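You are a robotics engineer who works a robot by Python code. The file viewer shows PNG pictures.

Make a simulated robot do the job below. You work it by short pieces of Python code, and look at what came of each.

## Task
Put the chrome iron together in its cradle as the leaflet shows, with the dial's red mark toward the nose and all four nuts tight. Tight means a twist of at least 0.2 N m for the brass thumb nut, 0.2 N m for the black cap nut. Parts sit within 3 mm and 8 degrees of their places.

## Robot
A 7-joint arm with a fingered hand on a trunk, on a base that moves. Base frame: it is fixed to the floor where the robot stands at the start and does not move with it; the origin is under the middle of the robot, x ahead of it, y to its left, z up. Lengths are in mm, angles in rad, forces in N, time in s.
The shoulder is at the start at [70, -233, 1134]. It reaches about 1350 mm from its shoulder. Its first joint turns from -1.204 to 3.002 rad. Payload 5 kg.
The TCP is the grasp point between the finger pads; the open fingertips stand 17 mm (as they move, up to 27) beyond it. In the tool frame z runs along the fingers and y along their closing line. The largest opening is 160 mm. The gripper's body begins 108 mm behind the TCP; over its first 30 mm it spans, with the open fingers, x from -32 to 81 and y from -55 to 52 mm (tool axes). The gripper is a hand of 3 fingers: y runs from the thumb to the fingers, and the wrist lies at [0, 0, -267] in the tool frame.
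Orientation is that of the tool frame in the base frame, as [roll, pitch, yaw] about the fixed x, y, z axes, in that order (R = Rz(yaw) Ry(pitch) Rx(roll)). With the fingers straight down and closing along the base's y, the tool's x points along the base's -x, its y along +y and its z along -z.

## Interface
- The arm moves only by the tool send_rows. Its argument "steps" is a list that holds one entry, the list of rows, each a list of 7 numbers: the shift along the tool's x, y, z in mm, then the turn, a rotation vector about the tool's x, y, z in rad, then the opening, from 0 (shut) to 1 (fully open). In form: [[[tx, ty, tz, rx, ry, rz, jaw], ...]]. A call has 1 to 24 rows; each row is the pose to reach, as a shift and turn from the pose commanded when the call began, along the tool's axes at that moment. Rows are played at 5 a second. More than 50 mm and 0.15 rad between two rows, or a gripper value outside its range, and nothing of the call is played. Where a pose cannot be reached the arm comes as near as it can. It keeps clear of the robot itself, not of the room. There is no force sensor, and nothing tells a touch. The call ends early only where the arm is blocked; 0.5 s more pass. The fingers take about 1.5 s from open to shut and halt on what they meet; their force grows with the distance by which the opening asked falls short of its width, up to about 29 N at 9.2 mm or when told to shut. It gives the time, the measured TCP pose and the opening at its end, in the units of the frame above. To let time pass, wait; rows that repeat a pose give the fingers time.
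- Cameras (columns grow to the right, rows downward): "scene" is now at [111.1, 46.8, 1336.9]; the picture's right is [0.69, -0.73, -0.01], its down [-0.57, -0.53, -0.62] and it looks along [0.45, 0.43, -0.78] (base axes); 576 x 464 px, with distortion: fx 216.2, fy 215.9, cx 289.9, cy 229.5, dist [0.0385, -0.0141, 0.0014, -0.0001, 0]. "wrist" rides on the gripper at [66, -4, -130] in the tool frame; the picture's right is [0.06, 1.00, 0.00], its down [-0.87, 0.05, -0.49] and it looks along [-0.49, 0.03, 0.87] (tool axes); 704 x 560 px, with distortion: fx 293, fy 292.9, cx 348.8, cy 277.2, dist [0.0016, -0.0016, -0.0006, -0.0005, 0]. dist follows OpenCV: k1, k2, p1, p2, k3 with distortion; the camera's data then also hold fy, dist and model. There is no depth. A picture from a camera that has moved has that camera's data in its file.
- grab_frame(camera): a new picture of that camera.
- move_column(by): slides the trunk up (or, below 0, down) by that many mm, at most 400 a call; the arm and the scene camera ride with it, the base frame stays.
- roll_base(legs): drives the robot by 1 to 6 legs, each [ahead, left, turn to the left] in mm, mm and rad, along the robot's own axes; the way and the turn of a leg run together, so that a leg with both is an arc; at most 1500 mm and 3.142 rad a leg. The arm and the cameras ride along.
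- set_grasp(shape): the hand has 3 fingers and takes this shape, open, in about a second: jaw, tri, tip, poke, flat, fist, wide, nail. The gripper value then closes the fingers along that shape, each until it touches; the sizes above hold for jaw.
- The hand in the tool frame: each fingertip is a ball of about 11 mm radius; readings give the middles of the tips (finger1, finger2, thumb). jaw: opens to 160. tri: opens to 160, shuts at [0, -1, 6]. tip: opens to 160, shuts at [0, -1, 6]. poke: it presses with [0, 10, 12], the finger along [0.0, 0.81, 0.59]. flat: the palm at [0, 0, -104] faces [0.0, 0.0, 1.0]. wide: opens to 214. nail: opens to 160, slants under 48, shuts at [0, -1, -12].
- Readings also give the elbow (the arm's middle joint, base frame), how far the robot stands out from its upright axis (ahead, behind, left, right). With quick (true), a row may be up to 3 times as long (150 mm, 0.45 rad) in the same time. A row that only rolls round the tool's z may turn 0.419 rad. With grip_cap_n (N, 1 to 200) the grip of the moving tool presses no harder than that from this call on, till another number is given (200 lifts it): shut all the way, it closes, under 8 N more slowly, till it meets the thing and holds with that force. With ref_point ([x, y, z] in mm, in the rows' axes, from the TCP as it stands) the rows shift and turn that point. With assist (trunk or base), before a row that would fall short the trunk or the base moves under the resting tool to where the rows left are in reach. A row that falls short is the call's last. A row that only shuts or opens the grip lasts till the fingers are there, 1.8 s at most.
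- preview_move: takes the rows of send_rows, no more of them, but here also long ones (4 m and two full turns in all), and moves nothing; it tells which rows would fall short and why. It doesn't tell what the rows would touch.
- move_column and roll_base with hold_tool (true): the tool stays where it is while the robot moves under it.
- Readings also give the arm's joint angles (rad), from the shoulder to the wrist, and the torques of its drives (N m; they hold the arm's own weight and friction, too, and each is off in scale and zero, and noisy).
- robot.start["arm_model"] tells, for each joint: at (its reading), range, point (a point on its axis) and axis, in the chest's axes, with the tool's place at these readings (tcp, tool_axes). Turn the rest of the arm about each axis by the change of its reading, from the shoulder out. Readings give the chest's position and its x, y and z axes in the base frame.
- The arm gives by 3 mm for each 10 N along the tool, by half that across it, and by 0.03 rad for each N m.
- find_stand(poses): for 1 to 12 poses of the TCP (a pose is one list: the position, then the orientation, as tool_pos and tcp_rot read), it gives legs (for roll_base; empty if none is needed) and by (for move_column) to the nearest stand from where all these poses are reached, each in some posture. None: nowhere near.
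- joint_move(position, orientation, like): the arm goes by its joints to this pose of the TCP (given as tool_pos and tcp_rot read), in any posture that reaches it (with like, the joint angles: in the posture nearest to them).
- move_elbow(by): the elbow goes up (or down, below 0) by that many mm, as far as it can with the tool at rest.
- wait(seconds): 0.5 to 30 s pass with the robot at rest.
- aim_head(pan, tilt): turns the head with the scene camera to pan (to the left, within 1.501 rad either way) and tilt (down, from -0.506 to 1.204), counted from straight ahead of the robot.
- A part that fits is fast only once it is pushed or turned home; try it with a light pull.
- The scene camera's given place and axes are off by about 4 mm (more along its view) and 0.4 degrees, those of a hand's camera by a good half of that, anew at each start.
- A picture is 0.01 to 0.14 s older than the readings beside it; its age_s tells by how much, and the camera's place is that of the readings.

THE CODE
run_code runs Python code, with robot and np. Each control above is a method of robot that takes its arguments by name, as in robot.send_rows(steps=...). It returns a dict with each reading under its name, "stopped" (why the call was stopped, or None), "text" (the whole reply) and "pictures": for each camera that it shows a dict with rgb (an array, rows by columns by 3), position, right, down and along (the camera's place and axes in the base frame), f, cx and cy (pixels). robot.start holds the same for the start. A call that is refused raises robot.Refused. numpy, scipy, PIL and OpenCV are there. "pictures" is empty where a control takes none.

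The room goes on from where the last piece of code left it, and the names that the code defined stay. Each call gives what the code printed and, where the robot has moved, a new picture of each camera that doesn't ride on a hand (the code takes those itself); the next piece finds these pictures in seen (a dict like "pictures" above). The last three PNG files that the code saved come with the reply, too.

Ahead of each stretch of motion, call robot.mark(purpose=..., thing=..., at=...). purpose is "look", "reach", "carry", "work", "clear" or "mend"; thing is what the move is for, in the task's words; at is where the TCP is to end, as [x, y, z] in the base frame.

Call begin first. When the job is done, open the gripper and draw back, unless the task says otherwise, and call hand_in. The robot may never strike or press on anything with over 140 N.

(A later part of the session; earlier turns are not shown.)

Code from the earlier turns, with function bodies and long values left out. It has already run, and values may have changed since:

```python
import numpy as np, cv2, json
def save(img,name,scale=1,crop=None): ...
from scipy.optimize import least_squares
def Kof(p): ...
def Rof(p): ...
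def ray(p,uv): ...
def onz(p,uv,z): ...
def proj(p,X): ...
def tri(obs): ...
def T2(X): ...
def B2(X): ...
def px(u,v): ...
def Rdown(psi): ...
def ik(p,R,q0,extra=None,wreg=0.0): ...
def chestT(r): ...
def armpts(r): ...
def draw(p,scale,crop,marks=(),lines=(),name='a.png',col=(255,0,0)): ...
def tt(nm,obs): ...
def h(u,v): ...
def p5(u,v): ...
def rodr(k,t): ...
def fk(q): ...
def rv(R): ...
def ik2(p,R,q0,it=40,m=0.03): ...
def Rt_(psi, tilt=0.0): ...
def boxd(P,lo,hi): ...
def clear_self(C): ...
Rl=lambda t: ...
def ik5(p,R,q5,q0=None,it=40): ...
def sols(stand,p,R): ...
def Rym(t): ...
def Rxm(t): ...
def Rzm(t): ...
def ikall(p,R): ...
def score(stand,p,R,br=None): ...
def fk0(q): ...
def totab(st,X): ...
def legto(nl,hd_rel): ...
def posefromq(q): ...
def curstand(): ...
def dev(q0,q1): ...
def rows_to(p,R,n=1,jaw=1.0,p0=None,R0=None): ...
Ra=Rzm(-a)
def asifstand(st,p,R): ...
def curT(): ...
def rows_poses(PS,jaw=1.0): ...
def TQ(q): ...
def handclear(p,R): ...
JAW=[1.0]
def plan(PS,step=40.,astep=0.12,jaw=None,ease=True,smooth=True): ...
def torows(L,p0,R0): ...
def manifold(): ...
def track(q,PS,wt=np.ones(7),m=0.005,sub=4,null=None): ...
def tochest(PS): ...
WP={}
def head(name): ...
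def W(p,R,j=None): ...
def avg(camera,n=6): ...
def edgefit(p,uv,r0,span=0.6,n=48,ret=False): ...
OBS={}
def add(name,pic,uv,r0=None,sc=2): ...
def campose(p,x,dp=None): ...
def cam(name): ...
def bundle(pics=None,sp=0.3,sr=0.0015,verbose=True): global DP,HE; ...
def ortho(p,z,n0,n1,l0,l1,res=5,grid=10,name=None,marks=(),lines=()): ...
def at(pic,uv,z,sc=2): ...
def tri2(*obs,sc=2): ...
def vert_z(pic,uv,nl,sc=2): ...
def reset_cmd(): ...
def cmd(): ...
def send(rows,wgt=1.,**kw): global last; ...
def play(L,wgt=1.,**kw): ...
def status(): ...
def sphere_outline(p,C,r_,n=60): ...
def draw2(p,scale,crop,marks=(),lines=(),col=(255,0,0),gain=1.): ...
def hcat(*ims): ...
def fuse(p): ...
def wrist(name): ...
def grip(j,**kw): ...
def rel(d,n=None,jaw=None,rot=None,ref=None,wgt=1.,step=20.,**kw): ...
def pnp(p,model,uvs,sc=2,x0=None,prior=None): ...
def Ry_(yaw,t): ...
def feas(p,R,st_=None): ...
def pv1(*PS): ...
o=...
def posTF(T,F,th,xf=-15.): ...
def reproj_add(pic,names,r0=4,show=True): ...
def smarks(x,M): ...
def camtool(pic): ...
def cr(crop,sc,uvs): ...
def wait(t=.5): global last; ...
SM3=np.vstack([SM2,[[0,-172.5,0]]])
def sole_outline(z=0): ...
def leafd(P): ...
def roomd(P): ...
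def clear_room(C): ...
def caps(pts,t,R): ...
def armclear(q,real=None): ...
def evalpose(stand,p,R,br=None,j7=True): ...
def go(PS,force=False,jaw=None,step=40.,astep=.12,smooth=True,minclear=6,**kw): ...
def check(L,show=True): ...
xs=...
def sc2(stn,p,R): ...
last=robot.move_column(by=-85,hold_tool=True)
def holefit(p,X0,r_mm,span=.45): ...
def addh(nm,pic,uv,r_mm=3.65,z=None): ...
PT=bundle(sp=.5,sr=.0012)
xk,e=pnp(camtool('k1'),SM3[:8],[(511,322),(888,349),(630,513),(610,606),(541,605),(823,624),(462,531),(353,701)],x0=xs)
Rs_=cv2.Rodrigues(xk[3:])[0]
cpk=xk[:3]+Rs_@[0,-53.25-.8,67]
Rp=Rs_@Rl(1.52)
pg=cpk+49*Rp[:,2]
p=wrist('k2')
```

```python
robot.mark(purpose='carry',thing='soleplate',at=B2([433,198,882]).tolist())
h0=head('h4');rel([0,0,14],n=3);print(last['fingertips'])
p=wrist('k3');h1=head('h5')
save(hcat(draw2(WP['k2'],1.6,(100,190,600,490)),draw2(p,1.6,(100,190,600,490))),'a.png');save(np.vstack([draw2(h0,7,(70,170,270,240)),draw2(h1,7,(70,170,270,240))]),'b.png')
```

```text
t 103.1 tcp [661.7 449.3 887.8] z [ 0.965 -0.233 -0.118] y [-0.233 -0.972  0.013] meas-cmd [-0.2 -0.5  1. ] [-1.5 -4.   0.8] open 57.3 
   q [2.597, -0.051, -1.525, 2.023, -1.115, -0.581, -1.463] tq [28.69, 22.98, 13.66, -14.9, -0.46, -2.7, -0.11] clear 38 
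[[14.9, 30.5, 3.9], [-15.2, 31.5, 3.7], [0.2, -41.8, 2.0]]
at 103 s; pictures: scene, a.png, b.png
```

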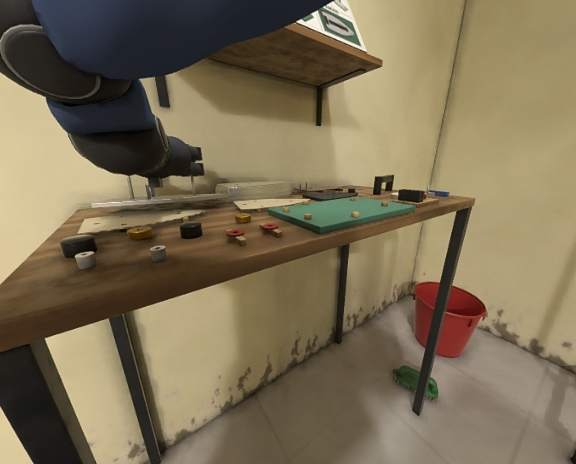

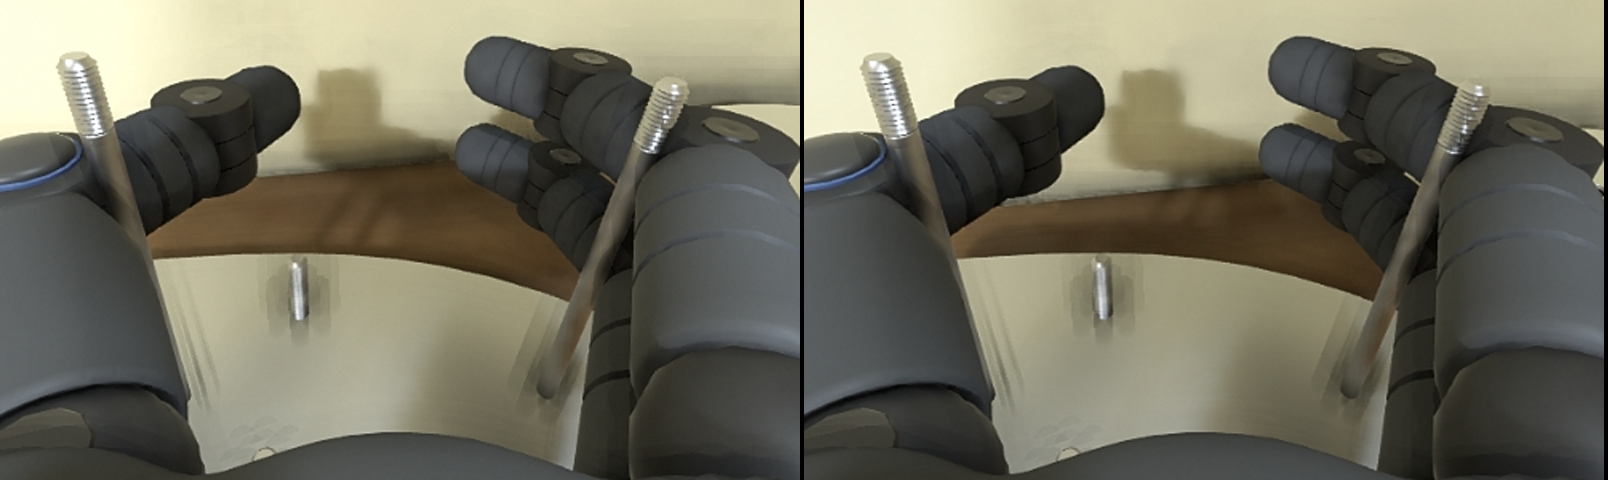

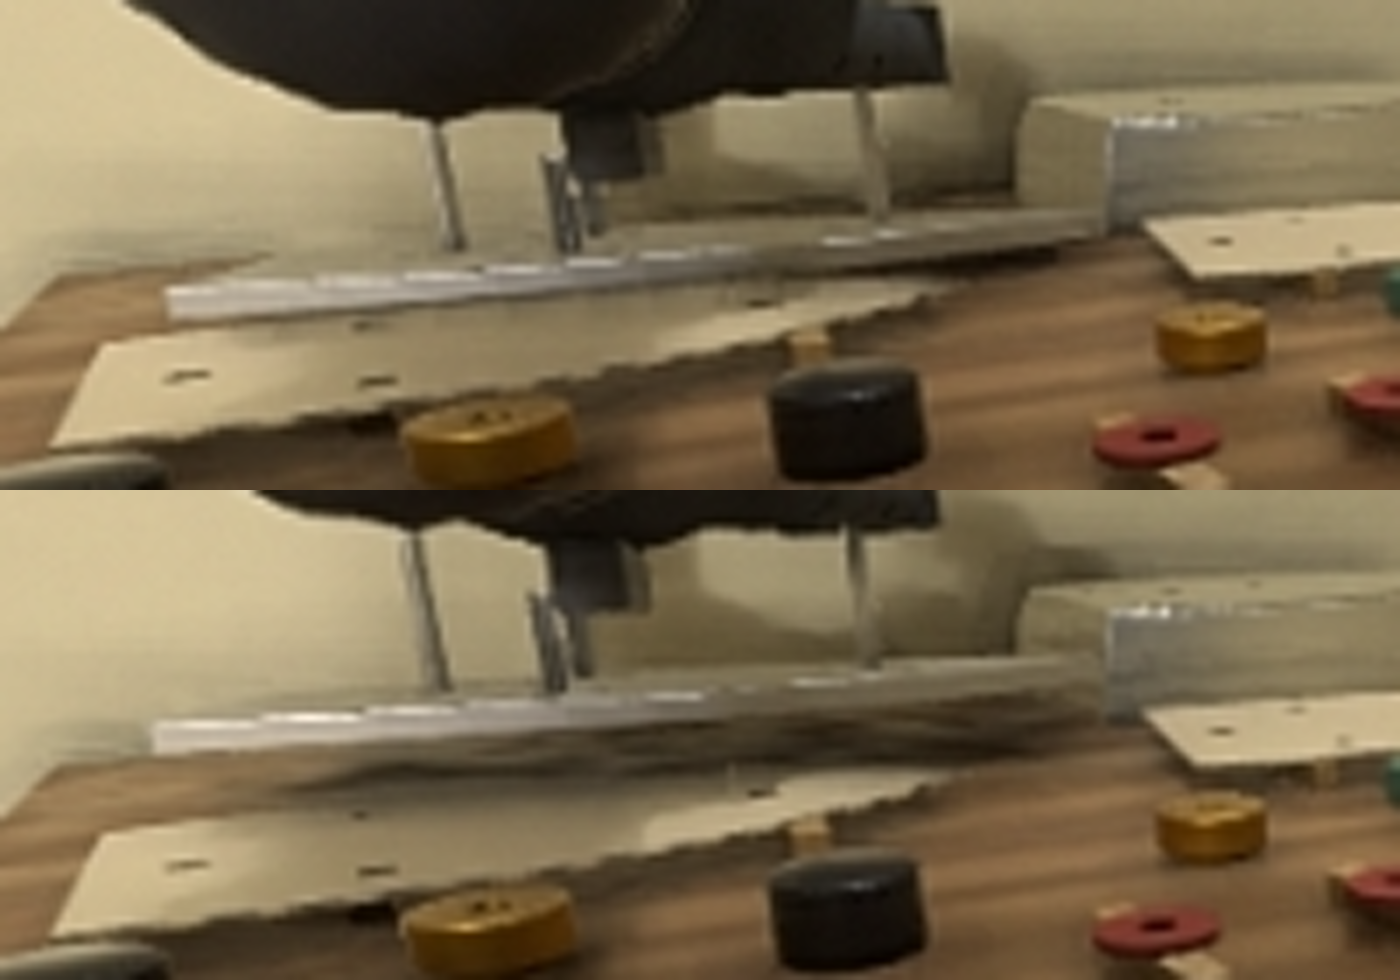

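```python
xh,e=pnp(camtool('k3'),SM3[[0,1,2,3,5]],[(295,454),(1041,484),(571,708),(531,949),(883,868)],x0=xk+[0,0,14,0,0,0]);print(xh,e)
def circ3(c,r_,n=24): t=np.linspace(0,2*np.pi,n);return np.array(c)+r_*np.c_[np.cos(t),np.sin(t),0*t]
def sole_lines(x):
    Ls=[sole_outline()]+[circ3((0,y,102),2) for y in(0,-106.5)]+[circ3((0,y,88),3) for y in(0,-106.5)]+[circ3((0,y,0),2.6) for y in(0,-106.5)]+[circ3((xx,-30,z),r_) for xx in(28,-28) for z,r_ in((26,2),(0,3))]
    return [smarks(x,l_) for l_ in Ls]
p=camtool('k3');Ls=sole_lines(xh)
save(hcat(draw2(p,8,(125,215,190,290),lines=Ls),draw2(p,8,(485,225,545,300),lines=Ls),draw2(p,8,(420,370,480,450),lines=Ls)),'a.png');save(draw2(p,5,(190,335,480,490),lines=Ls),'b.png')
```

```text
[615.226 515.75  825.508   0.001   0.085  -0.175] 2.110795464546186
at 103 s; pictures: a.png, b.png
```

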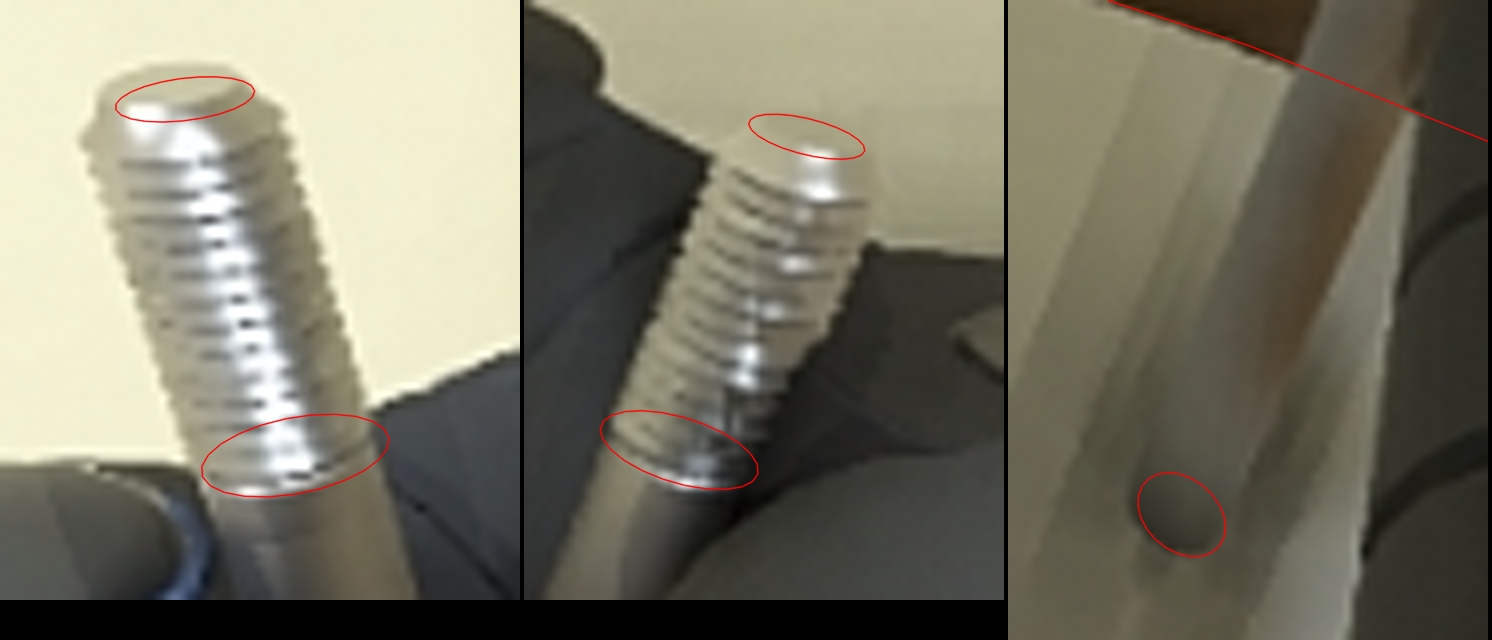

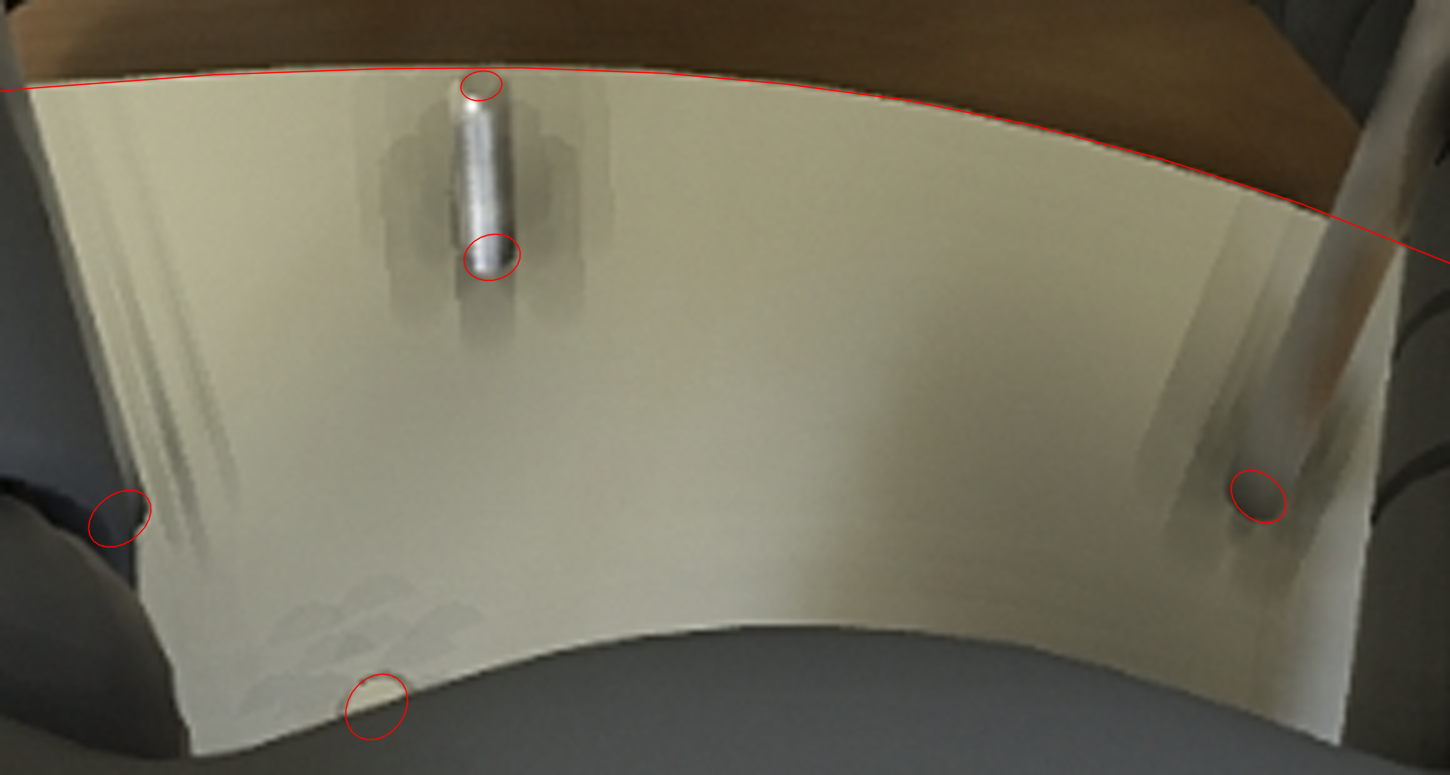

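```python
ZT=800.;ZC=810.5
def pegs(z):
    out={}
    for nm in ('pg_h1','pg_h2','pg_s1','pg_s2','pg_n1','pg_n2'): out[nm]=T2(onz(cam('s1'),OBS[nm]['s1'],z))
    return out
from matplotlib.path import Path as MPath
def distpoly(P,poly):
    A=poly[:-1];Bv=poly[1:]-A;t=np.clip(((P-A)*Bv).sum(1)/np.maximum((Bv*Bv).sum(1),1e-9),0,1);return np.linalg.norm(A+Bv*t[:,None]-P,axis=1).min()
for z in (814,817):
    PG=pegs(z)
    def f(x):
        O=(sole_outline()@Rzm(-x[2]).T)[:,:2]+x[:2];return [distpoly(v[:2],O)-x[3] for v in PG.values()]
    o=least_squares(f,[384,251,0,6.5]);print(z,o.x,np.round(o.fun,2),{k:v.round(1).tolist() for k,v in PG.items()})
ortho('s1',817,300,470,60,330,res=5,name='a.png',marks=[(v[0],v[1],6) for v in PG.values()],lines=[(sole_outline()@Rzm(-o.x[2]).T)[:,:2]+o.x[:2]]);
```

```text
Traceback (most recent call last):
  File "code82", line 7, in <module>
    from matplotlib.path import Path as MPath
ModuleNotFoundError: No module named 'matplotlib'
at 103 s; pictures: none, as the robot has not moved
```

```python
def distpoly(P,poly):
    A=poly[:-1];Bv=poly[1:]-A;t=np.clip(((P-A)*Bv).sum(1)/np.maximum((Bv*Bv).sum(1),1e-9),0,1);return np.linalg.norm(A+Bv*t[:,None]-P,axis=1).min()
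for z in (814,817):
    PG=pegs(z)
    def f(x):
        O=(sole_outline()@Rzm(-x[2]).T)[:,:2]+x[:2];return [distpoly(v[:2],O)-x[3] for v in PG.values()]
    o=least_squares(f,[384,251,0,6.5]);print(z,o.x,np.round(o.fun,2),{k:v.round(1).tolist() for k,v in PG.items()})
ortho('s1',817,300,470,60,330,res=5,name='a.png',marks=[(v[0],v[1],6) for v in PG.values()],lines=[(sole_outline()@Rzm(-o.x[2]).T)[:,:2]+o.x[:2]]);
```

```text
814 [382.085 252.479  -0.001   7.454] [-0.18  0.19 -0.06  0.06  0.07 -0.07] {'pg_h1': [412.3, 306.4, 814.0], 'pg_h2': [352.3, 306.8, 814.0], 'pg_s1': [445.3, 236.9, 814.0], 'pg_s2': [318.7, 236.3, 814.0], 'pg_n1': [420.5, 120.1, 814.0], 'pg_n2': [343.8, 120.0, 814.0]}
817 [382.484 252.114  -0.001   6.627] [-0.23  0.13  0.08  0.2  -0.02 -0.16] {'pg_h1': [412.4, 305.2, 817.0], 'pg_h2': [353.0, 305.6, 817.0], 'pg_s1': [445.0, 236.4, 817.0], 'pg_s2': [319.8, 235.8, 817.0], 'pg_n1': [420.5, 120.9, 817.0], 'pg_n2': [344.6, 120.8, 817.0]}
at 103 s; pictures: a.png
```

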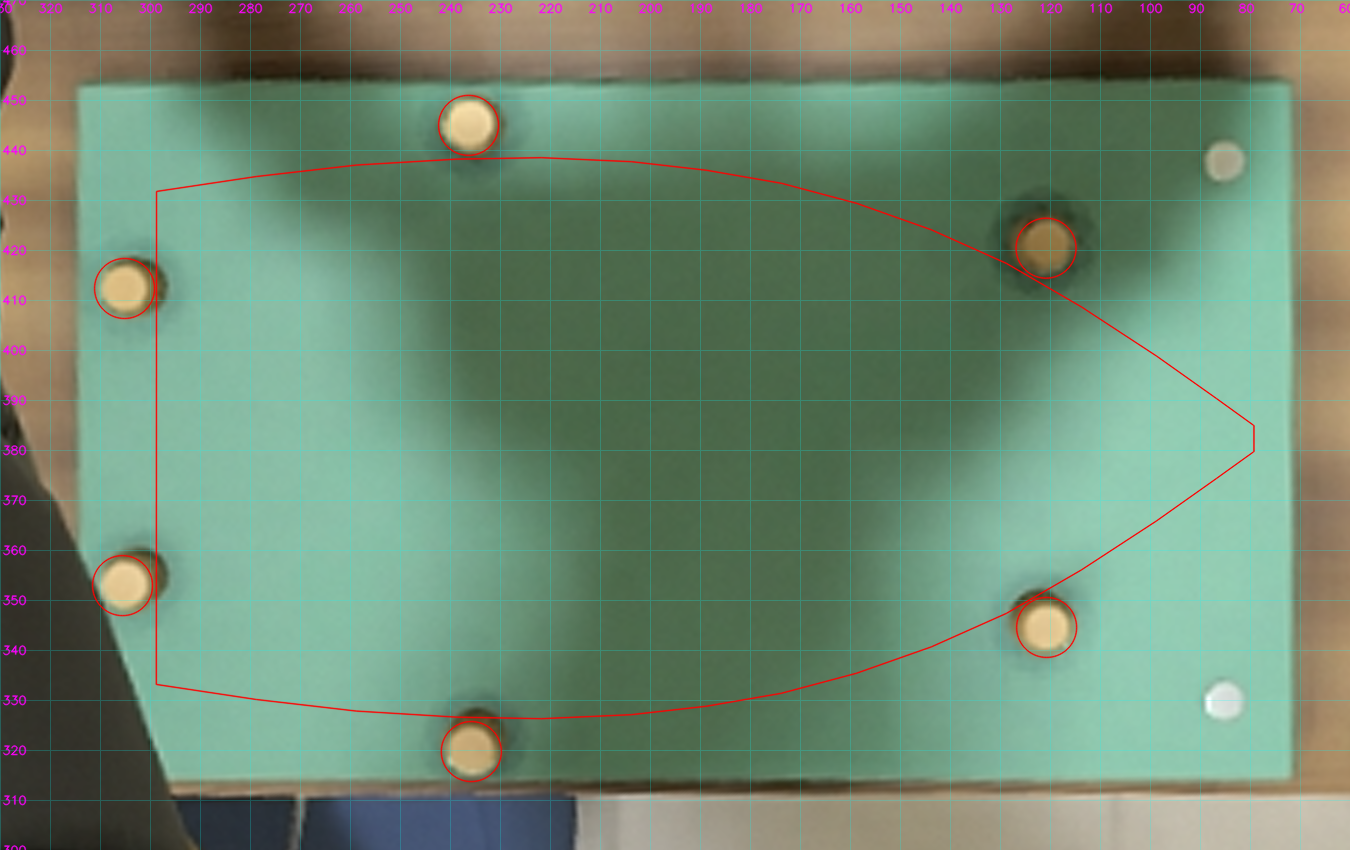

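```python
HOLD={}
def sethold(x,pic):
    p=WP[pic];tp=T2(p['tp']);tR=Ra.T@p['tR'];Ro=cv2.Rodrigues(np.array(x[3:6]))[0]
    HOLD['p']=tR.T@(np.array(x[:3])-tp);HOLD['R']=tR.T@Ro;print('in hand',HOLD['p'].round(1),rv(HOLD['R']).round(3))
def handfor(po,yaw=0.,Ro=None):
    Ro=Rzm(-yaw) if Ro is None else Ro;R=Ro@HOLD['R'].T;return np.array(po,float)-R@HOLD['p'],R
def objnow():
    p,R=curT();p=T2(p);R=Ra.T@R;return np.r_[p+R@HOLD['p'],rv(R@HOLD['R'])]
sethold(xh,'k3')
tg=handfor((382.4,252.1,829));print(tg,feas(*tg))
robot.mark(purpose='carry',thing='soleplate',at=B2(handfor((382.4,252.1,818))[0]).tolist())
go([W(*handfor((575,505,846),-.15)),W(*handfor((470,400,850),-.05)),W(*handfor((385,262,842))),W(*tg)],step=35)
print(objnow())
p=wrist('k4');Ls=sole_lines(objnow())+[B2(circ3(v,6)) for v in PG.values()]
save(draw2(camtool('k4'),3,(120,200,600,490),lines=Ls),'a.png');h1=head('h6');save(draw2(h1,7,(250,160,440,250),lines=Ls[:1]),'b.png')
```

```text
in hand [-68.3 -54.6 -52.9] [-2.228  0.067 -2.153]
(array([434.278, 194.324, 895.495]), array([[ 0.034, -0.06 ,  0.998],
       [-0.001, -0.998, -0.06 ],
       [ 0.999,  0.001, -0.034]])) n3 best 0.09 q[ 2.22  0.81 -1.41  2.42 -0.69 -0.5  -2.2 ] room 123 self 182
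rows 12 err 0.0 clear min 36 end 36 q end [ 2.26  0.8  -1.45  2.43 -0.68 -0.51 -2.18] | every row is in reach
t 105.9 tcp [433.9 194.3 894.5] z [ 0.998 -0.059 -0.035] y [-0.059 -0.998 -0.002] meas-cmd [-0.5 -0.4  0.1] [ 0.8 -3.4  1.8] open 57.2 
   q [2.267, 0.794, -1.447, 2.423, -0.682, -0.499, -2.169] tq [34.23, -7.99, 17.86, -14.23, 2.54, -2.11, 0.18] clear 35 
[382.002 252.188 828.149   0.002   0.      0.001]
at 106 s; pictures: scene, a.png, b.png
```

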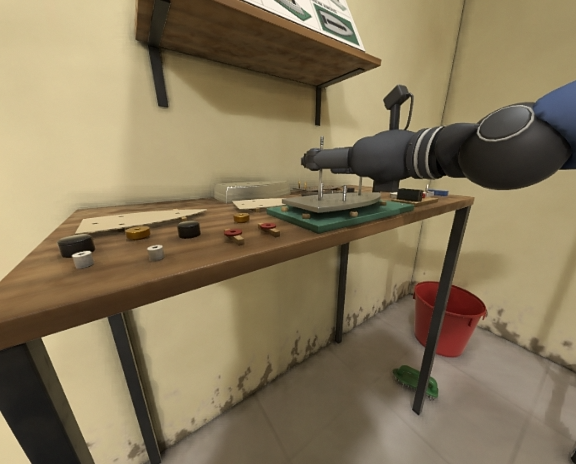

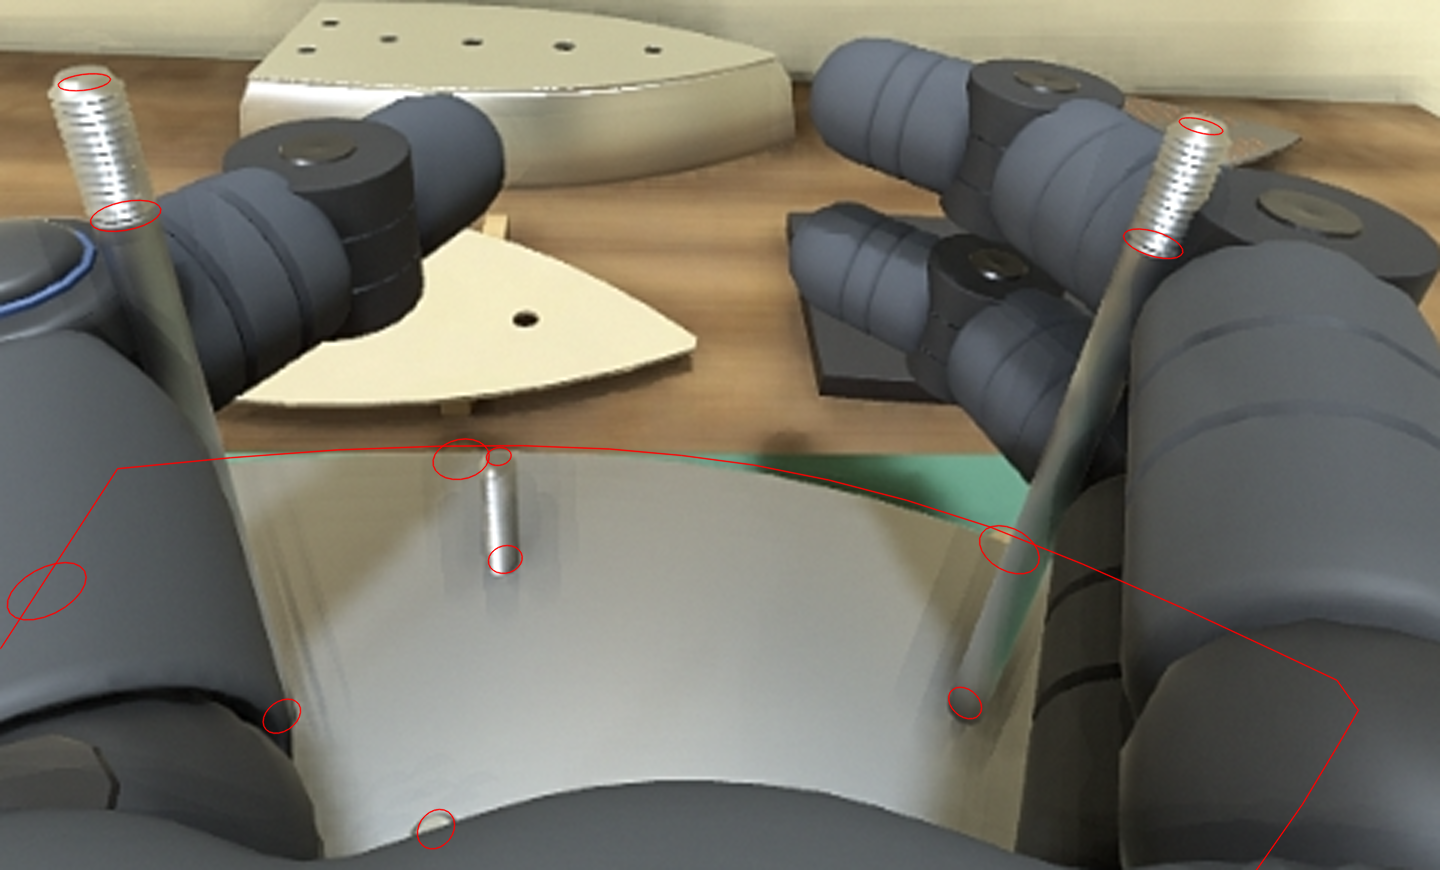

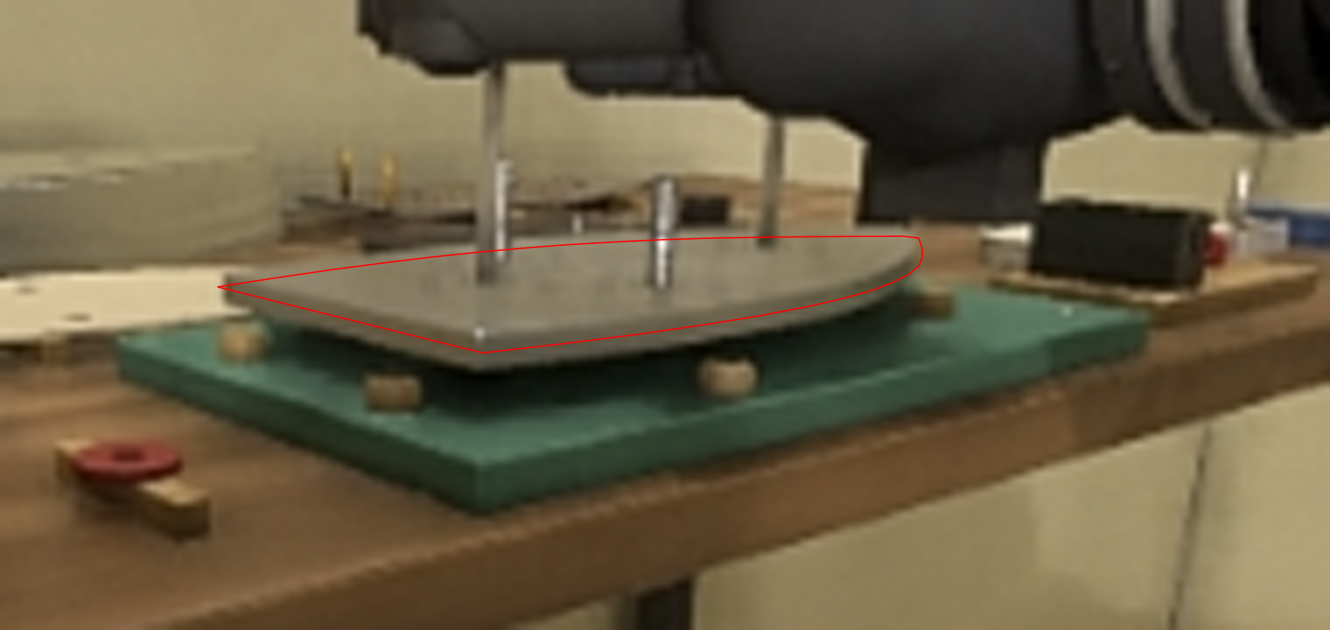

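```python
p=cam('k4')
for nm,uv in [('cv_p1',(330,23)),('cv_p2',(307,50)),('cv_r',(388,39)),('cv_lamp',(472,42)),('cv_dial',(565,46)),('cv_f',(653,50))]:
    u=np.array(cr((120,200),3,[uv])[0]);u=(u+.5)/2-.5
    g=WP['k4']['rgb'][int(u[1])-4:int(u[1])+6,int(u[0])-6:int(u[0])+8].astype(float).mean(-1);w_=np.clip(np.median(g)-g-12,0,None);yy,xx=np.mgrid[int(u[1])-4:int(u[1])+6,int(u[0])-6:int(u[0])+8]
    OBS[nm]['k4']=np.array([(w_*xx).sum(),(w_*yy).sum()])/w_.sum();print(nm,(OBS[nm]['k4']-proj(p,B2(PT[nm]))).round(1))
PT=bundle(sp=.5,sr=.0012)
p=cam('k4');PG=pegs(817.3)
edge=at('s1',(413,518),810.5),at('s1',(924,546),810.5);print(edge)
print('cradle far edge seen here',[at('k4',cr((120,200),3,[uv])[0],810.5).round(1) for uv in [(240,454),(800,455),(1000,456)]])
Ls=[B2(circ3(v,r_)+[0,0,dz]) for v in PG.values() for r_,dz in((4.5,0),(6,-1.5))]
save(np.vstack([draw2(p,10,(190,335,330,375),lines=Ls),draw2(p,10,(340,340,480,400),lines=Ls)]),'a.png')
save(np.vstack([draw2(p,10,(190,335,330,375)),draw2(p,10,(340,340,480,400))]),'b.png')
```

```text
cv_p1 [-0.9  0.5]
cv_p2 [-0.8  0.2]
cv_r [-0.7  0.4]
cv_lamp [-0.6  0.3]
cv_dial [-0.8  0.3]
cv_f [-0.6  0.5]
HE [ 1.5   2.03 -2.17] [-0.231  0.097 -0.221] sd [1.09 0.63 0.68] [0.091 0.059 0.077]
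g13 rms px 0.17 dp [ 0.37 -0.1  -0.74] [-0.2 -0.1 -0.1] []
g4 rms px 0.23 dp [ 0.07 -0.24  0.28] [-0.1 -0.3  0.5] []
g6 rms px 0.16 dp [-0.13  0.05  0.33] [ 0.2  0.4 -0. ] []
k1 rms px 0.30 dp [-0.13  0.06 -0.27] [ 1.7  3.1 -0.7] []
k4 rms px 0.12 dp [ 0.21 -0.28  0.13] [-0.2 -0.5 -0.7] []
leaf rms px 0.15 dp [-0.1  -0.12 -0.02] [-0.4  0.3  0.2] []
s1 rms px 0.14 dp [-0.32  0.29  0.44] [-0.1 -0.7  0.8] []
s2 rms px 0.20 dp [-0.21  0.59  0.04] [ 0.6 -0.2  0.4] []
s3 rms px 0.22 dp [ 0.22 -0.27 -0.33] [-0.2 -0.1 -0.5] []
w2 rms px 0.23 dp [0.02 0.09 0.04] [-0.  -0.4  0.7] []
(array([453.322, 316.933, 810.5  ]), array([454.805,  69.213, 810.5  ]))
cradle far edge seen here [array([452.8, 286.5, 810.5]), array([453.2, 157.8, 810.5]), array([453.1, 108.3, 810.5])]
at 106 s; pictures: a.png, b.png
```

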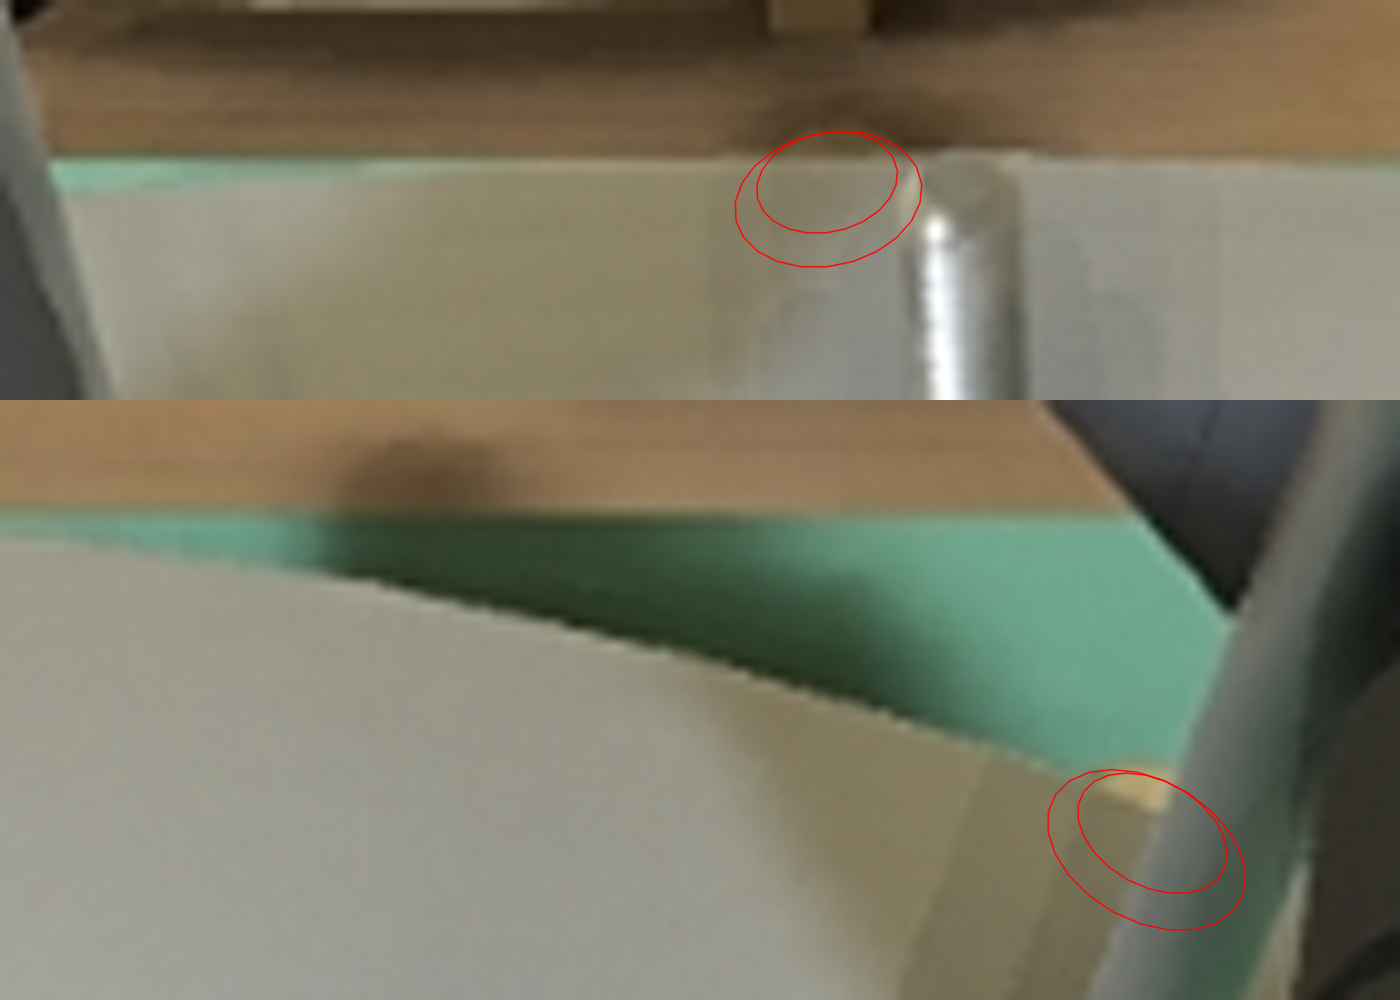

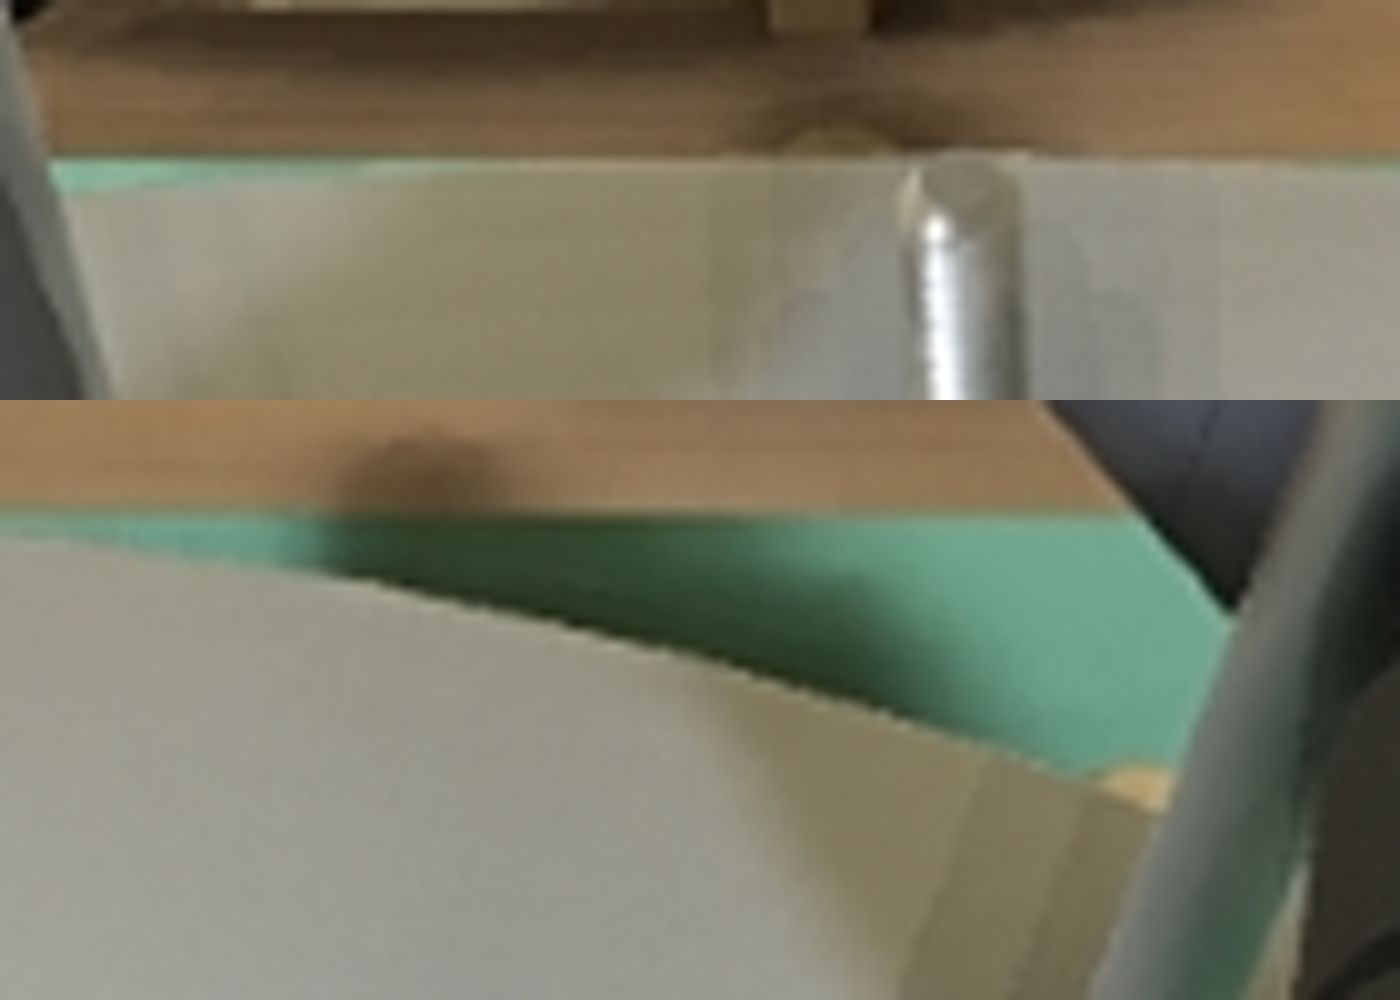

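```python
def fitpose(p,x0,pts=(),curves=(),prior=None):
    """pts: (model point, pixel); curves: (model polyline, pixels on it)"""
    def f(x):
        r=[(proj(p,smarks(x,[m])[0])-np.array(uv)) for m,uv in pts]
        for Ln,uvs in curves:
            U=proj(p,smarks(x,Ln));r.append([distpoly(np.array(uv),U) for uv in uvs])
        if prior: r.append(prior(x))
        return np.concatenate(r)
    o=least_squares(f,x0,loss='soft_l1');return o.x,o.fun
def z2(crop,sc,uv): return (crop[0]+(uv[0]+.5)/sc-.5,crop[1]+(uv[1]+.5)/sc-.5)
pts=[(SM3[i],z2((120,200),3,uv)) for i,uv in [(0,(83,78)),(1,(1201,126)),(3,(434,833)),(5,(963,707))]]+[(SM3[2],z2((190,335),10,(960,188))),((28,-30,0),z2((120,200),3,(502,564)))]
ed=[z2((190,335),10,uv) for uv in[(70,194),(380,169),(850,156),(1300,166)]]+[z2((340,340),10,(u,v-400)) for u,v in[(100,545),(400,585),(700,657),(1000,754)]]
xh,res=fitpose(p,objnow(),pts,[(sole_outline(),ed)]);print(xh,objnow(),res.round(1))
d=np.array([382.2,251.2,0])-[xh[0],xh[1],0];print(d)
```

```text
[381.06  252.017 828.765   0.007   0.012   0.004] [382.002 252.188 828.149   0.002   0.      0.001] [ 0.5  0.  -0.3 -0.  -0.3  0.6  0.4  0.4 -0.6 -0.3 -0.1  0.2  0.2  0.1  0.1  0.2  0.4  0.2  0.1  0.9]
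[ 1.14  -0.817  0.   ]
at 106 s; pictures: none, as the robot has not moved
```

```python
robot.mark(purpose='carry',thing='soleplate',at=B2([435,193.5,884]).tolist())
def rel_path(keys,wgt=1.,jaw=None,**kw):
    """keys: list of (shift, rot, ref) in table axes, all from the commanded pose; one row each"""
    pc,Rc=cmd();rows=[]
    for k in keys:
        d=np.array(k[0],float);rot=np.zeros(3) if len(k)<2 or k[1] is None else np.array(k[1],float)
        arm=np.zeros(3) if len(k)<3 or k[2] is None else curT()[0]-B2(k[2]);Rr=cv2.Rodrigues(B2(rot))[0]
        j=k[3] if len(k)>3 else (JAW[0] if jaw is None else jaw)
        rows.append(list(map(float,np.r_[Rc.T@(B2(d)+Rr@arm-arm),Rc.T@B2(rot),j])))
    send(rows,wgt=wgt,**kw);status()
rot=[-.005,-.008,-.003]
rel_path([(d+[0,0,-dz],rot,xh[:3]) for dz in (1,3,5,7,9,10.5)],wgt=.3)
p=wrist('k5');xq=xh.copy();print(last['fingertips'])
save(np.vstack([draw2(WP['k4'],3,(120,200,600,490)),draw2(p,3,(120,200,600,490))]),'a.png');h1=head('h7');save(draw2(h1,7,(250,160,440,250)),'b.png')
```

```text
t 107.5 tcp [435.6 194.9 884.4] z [ 0.998 -0.061 -0.032] y [-0.06  -0.998  0.004] meas-cmd [ 0.7  0.8 -0.2] [0.2 1.8 3.6] open 57.2 
   q [2.25, 0.796, -1.45, 2.436, -0.675, -0.522, -2.187] tq [33.38, -8.6, 15.01, -13.07, 1.84, -1.68, 0.23] clear 24 
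[[14.9, 30.5, 3.9], [-14.9, 30.2, 2.9], [0.2, -41.8, 2.0]]
at 108 s; pictures: scene, a.png, b.png
```

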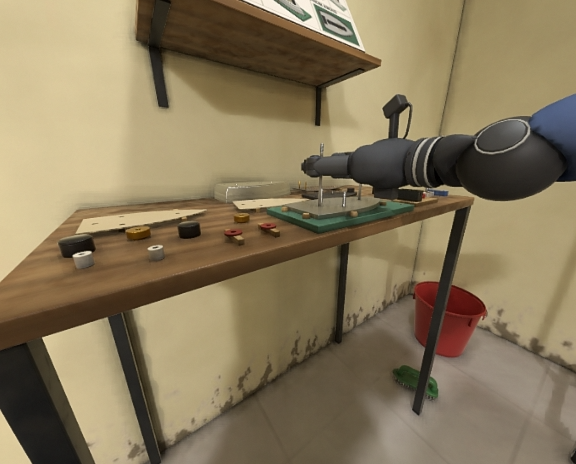

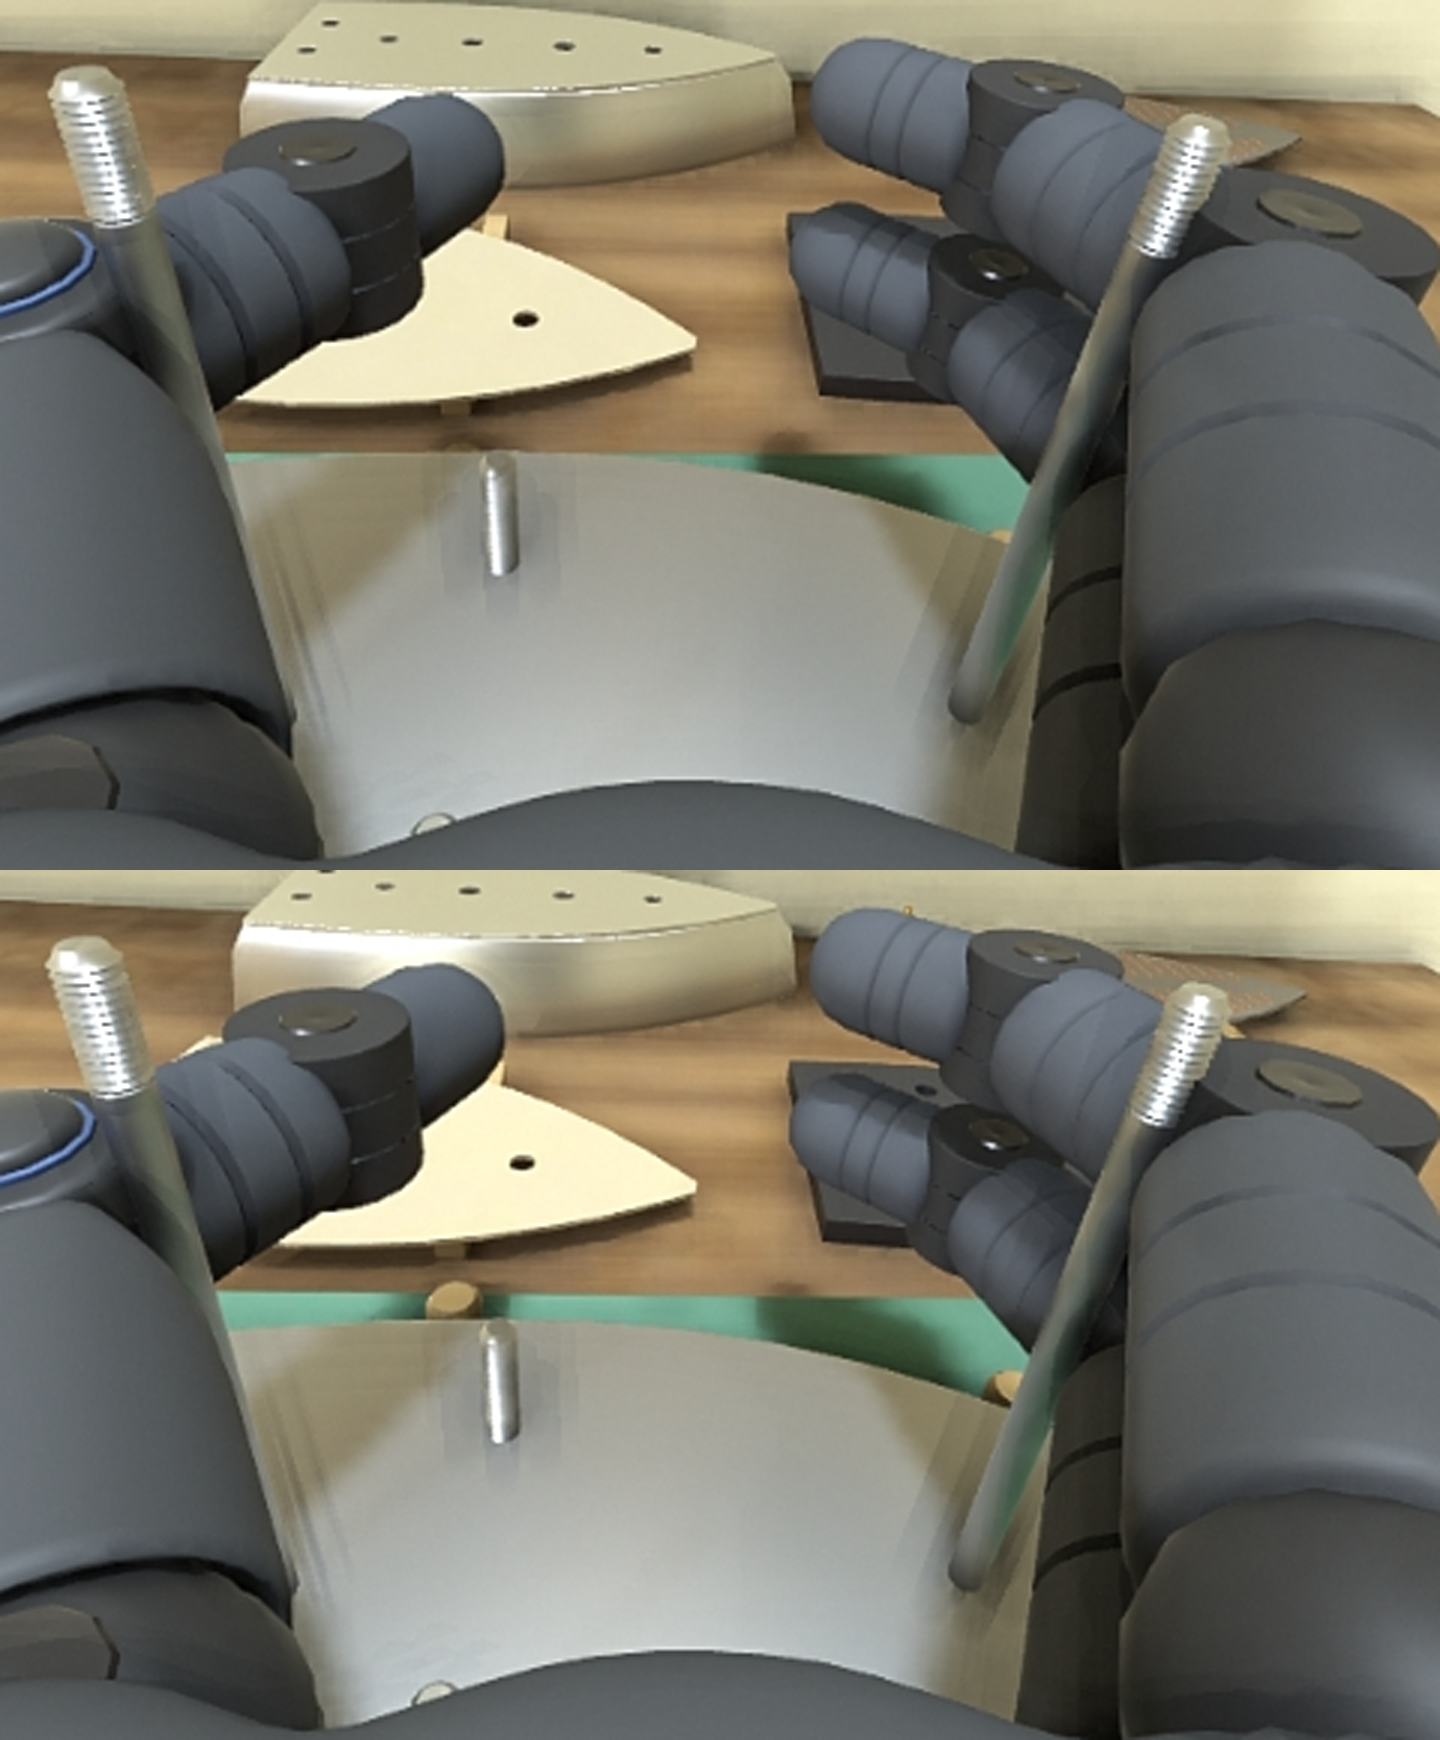

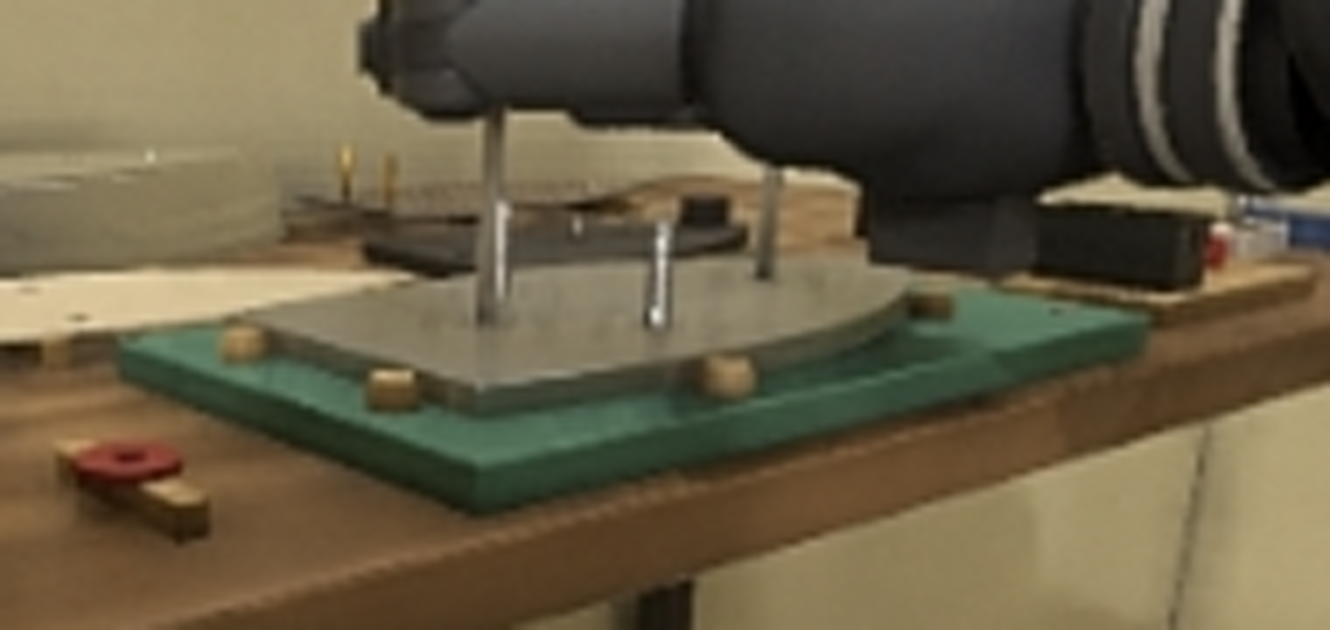

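```python
robot.mark(purpose='clear',thing='soleplate',at=B2([435,195,985]).tolist())
grip(0.8,grip_cap_n=200)
last=robot.move_column(by=100);reset_cmd();status()
m1c=(PT['m1_r']+PT['m1_f'])/2;print(PT['m1_r'],PT['m1_f'])
robot.mark(purpose='reach',thing='first mica sheet',at=B2([515,515,817]).tolist())
go([W((400,235,985),Rt_(-np.pi/2-.5,.75),.9),W((385,290,975),Rt_(np.pi,0.1),1.)])
p=wrist('a1');xso=np.array([382.3,251.5,818,0,0,0]);save(draw2(cam('a1'),2,(0,0,704,560),lines=sole_lines(xso)),'a.png')
```

```text
opening 128.8 tips [[15.2, 75.1, 6.7], [-15.9, 75.0, 5.8], [-0.3, -76.0, 4.9]]
t 111.0 tcp [434.5 193.  982.1] z [ 0.997 -0.063 -0.034] y [-0.063 -0.998  0.002] meas-cmd [0. 0. 0.] [0. 0. 0.] open 127.6 
   q [2.255, 0.794, -1.459, 2.436, -0.67, -0.525, -2.185] tq [33.43, -9.65, 14.84, -11.35, 1.74, -1.48, -0.04] clear 121 
[512.583 562.517 808.626] [516.974 456.731 808.742]
rows 19 err 0.0 clear min 81 end 81 q end [ 2.85  0.11 -1.86  1.67 -1.46  1.16 -1.09] | every row is in reach
t 115.3 tcp [385.  289.1 978.2] z [ 0.006 -0.101 -0.995] y [-1.    -0.002 -0.006] meas-cmd [ 0.  -0.4  1.6] [-2.  -3.8  0.9] open 158.8 
   q [2.93, 0.101, -1.963, 1.709, -1.283, 1.22, -1.004] tq [20.96, 12.51, 7.17, -15.54, -0.53, -0.48, -0.15] clear 81
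at 115 s; pictures: scene, a.png
```

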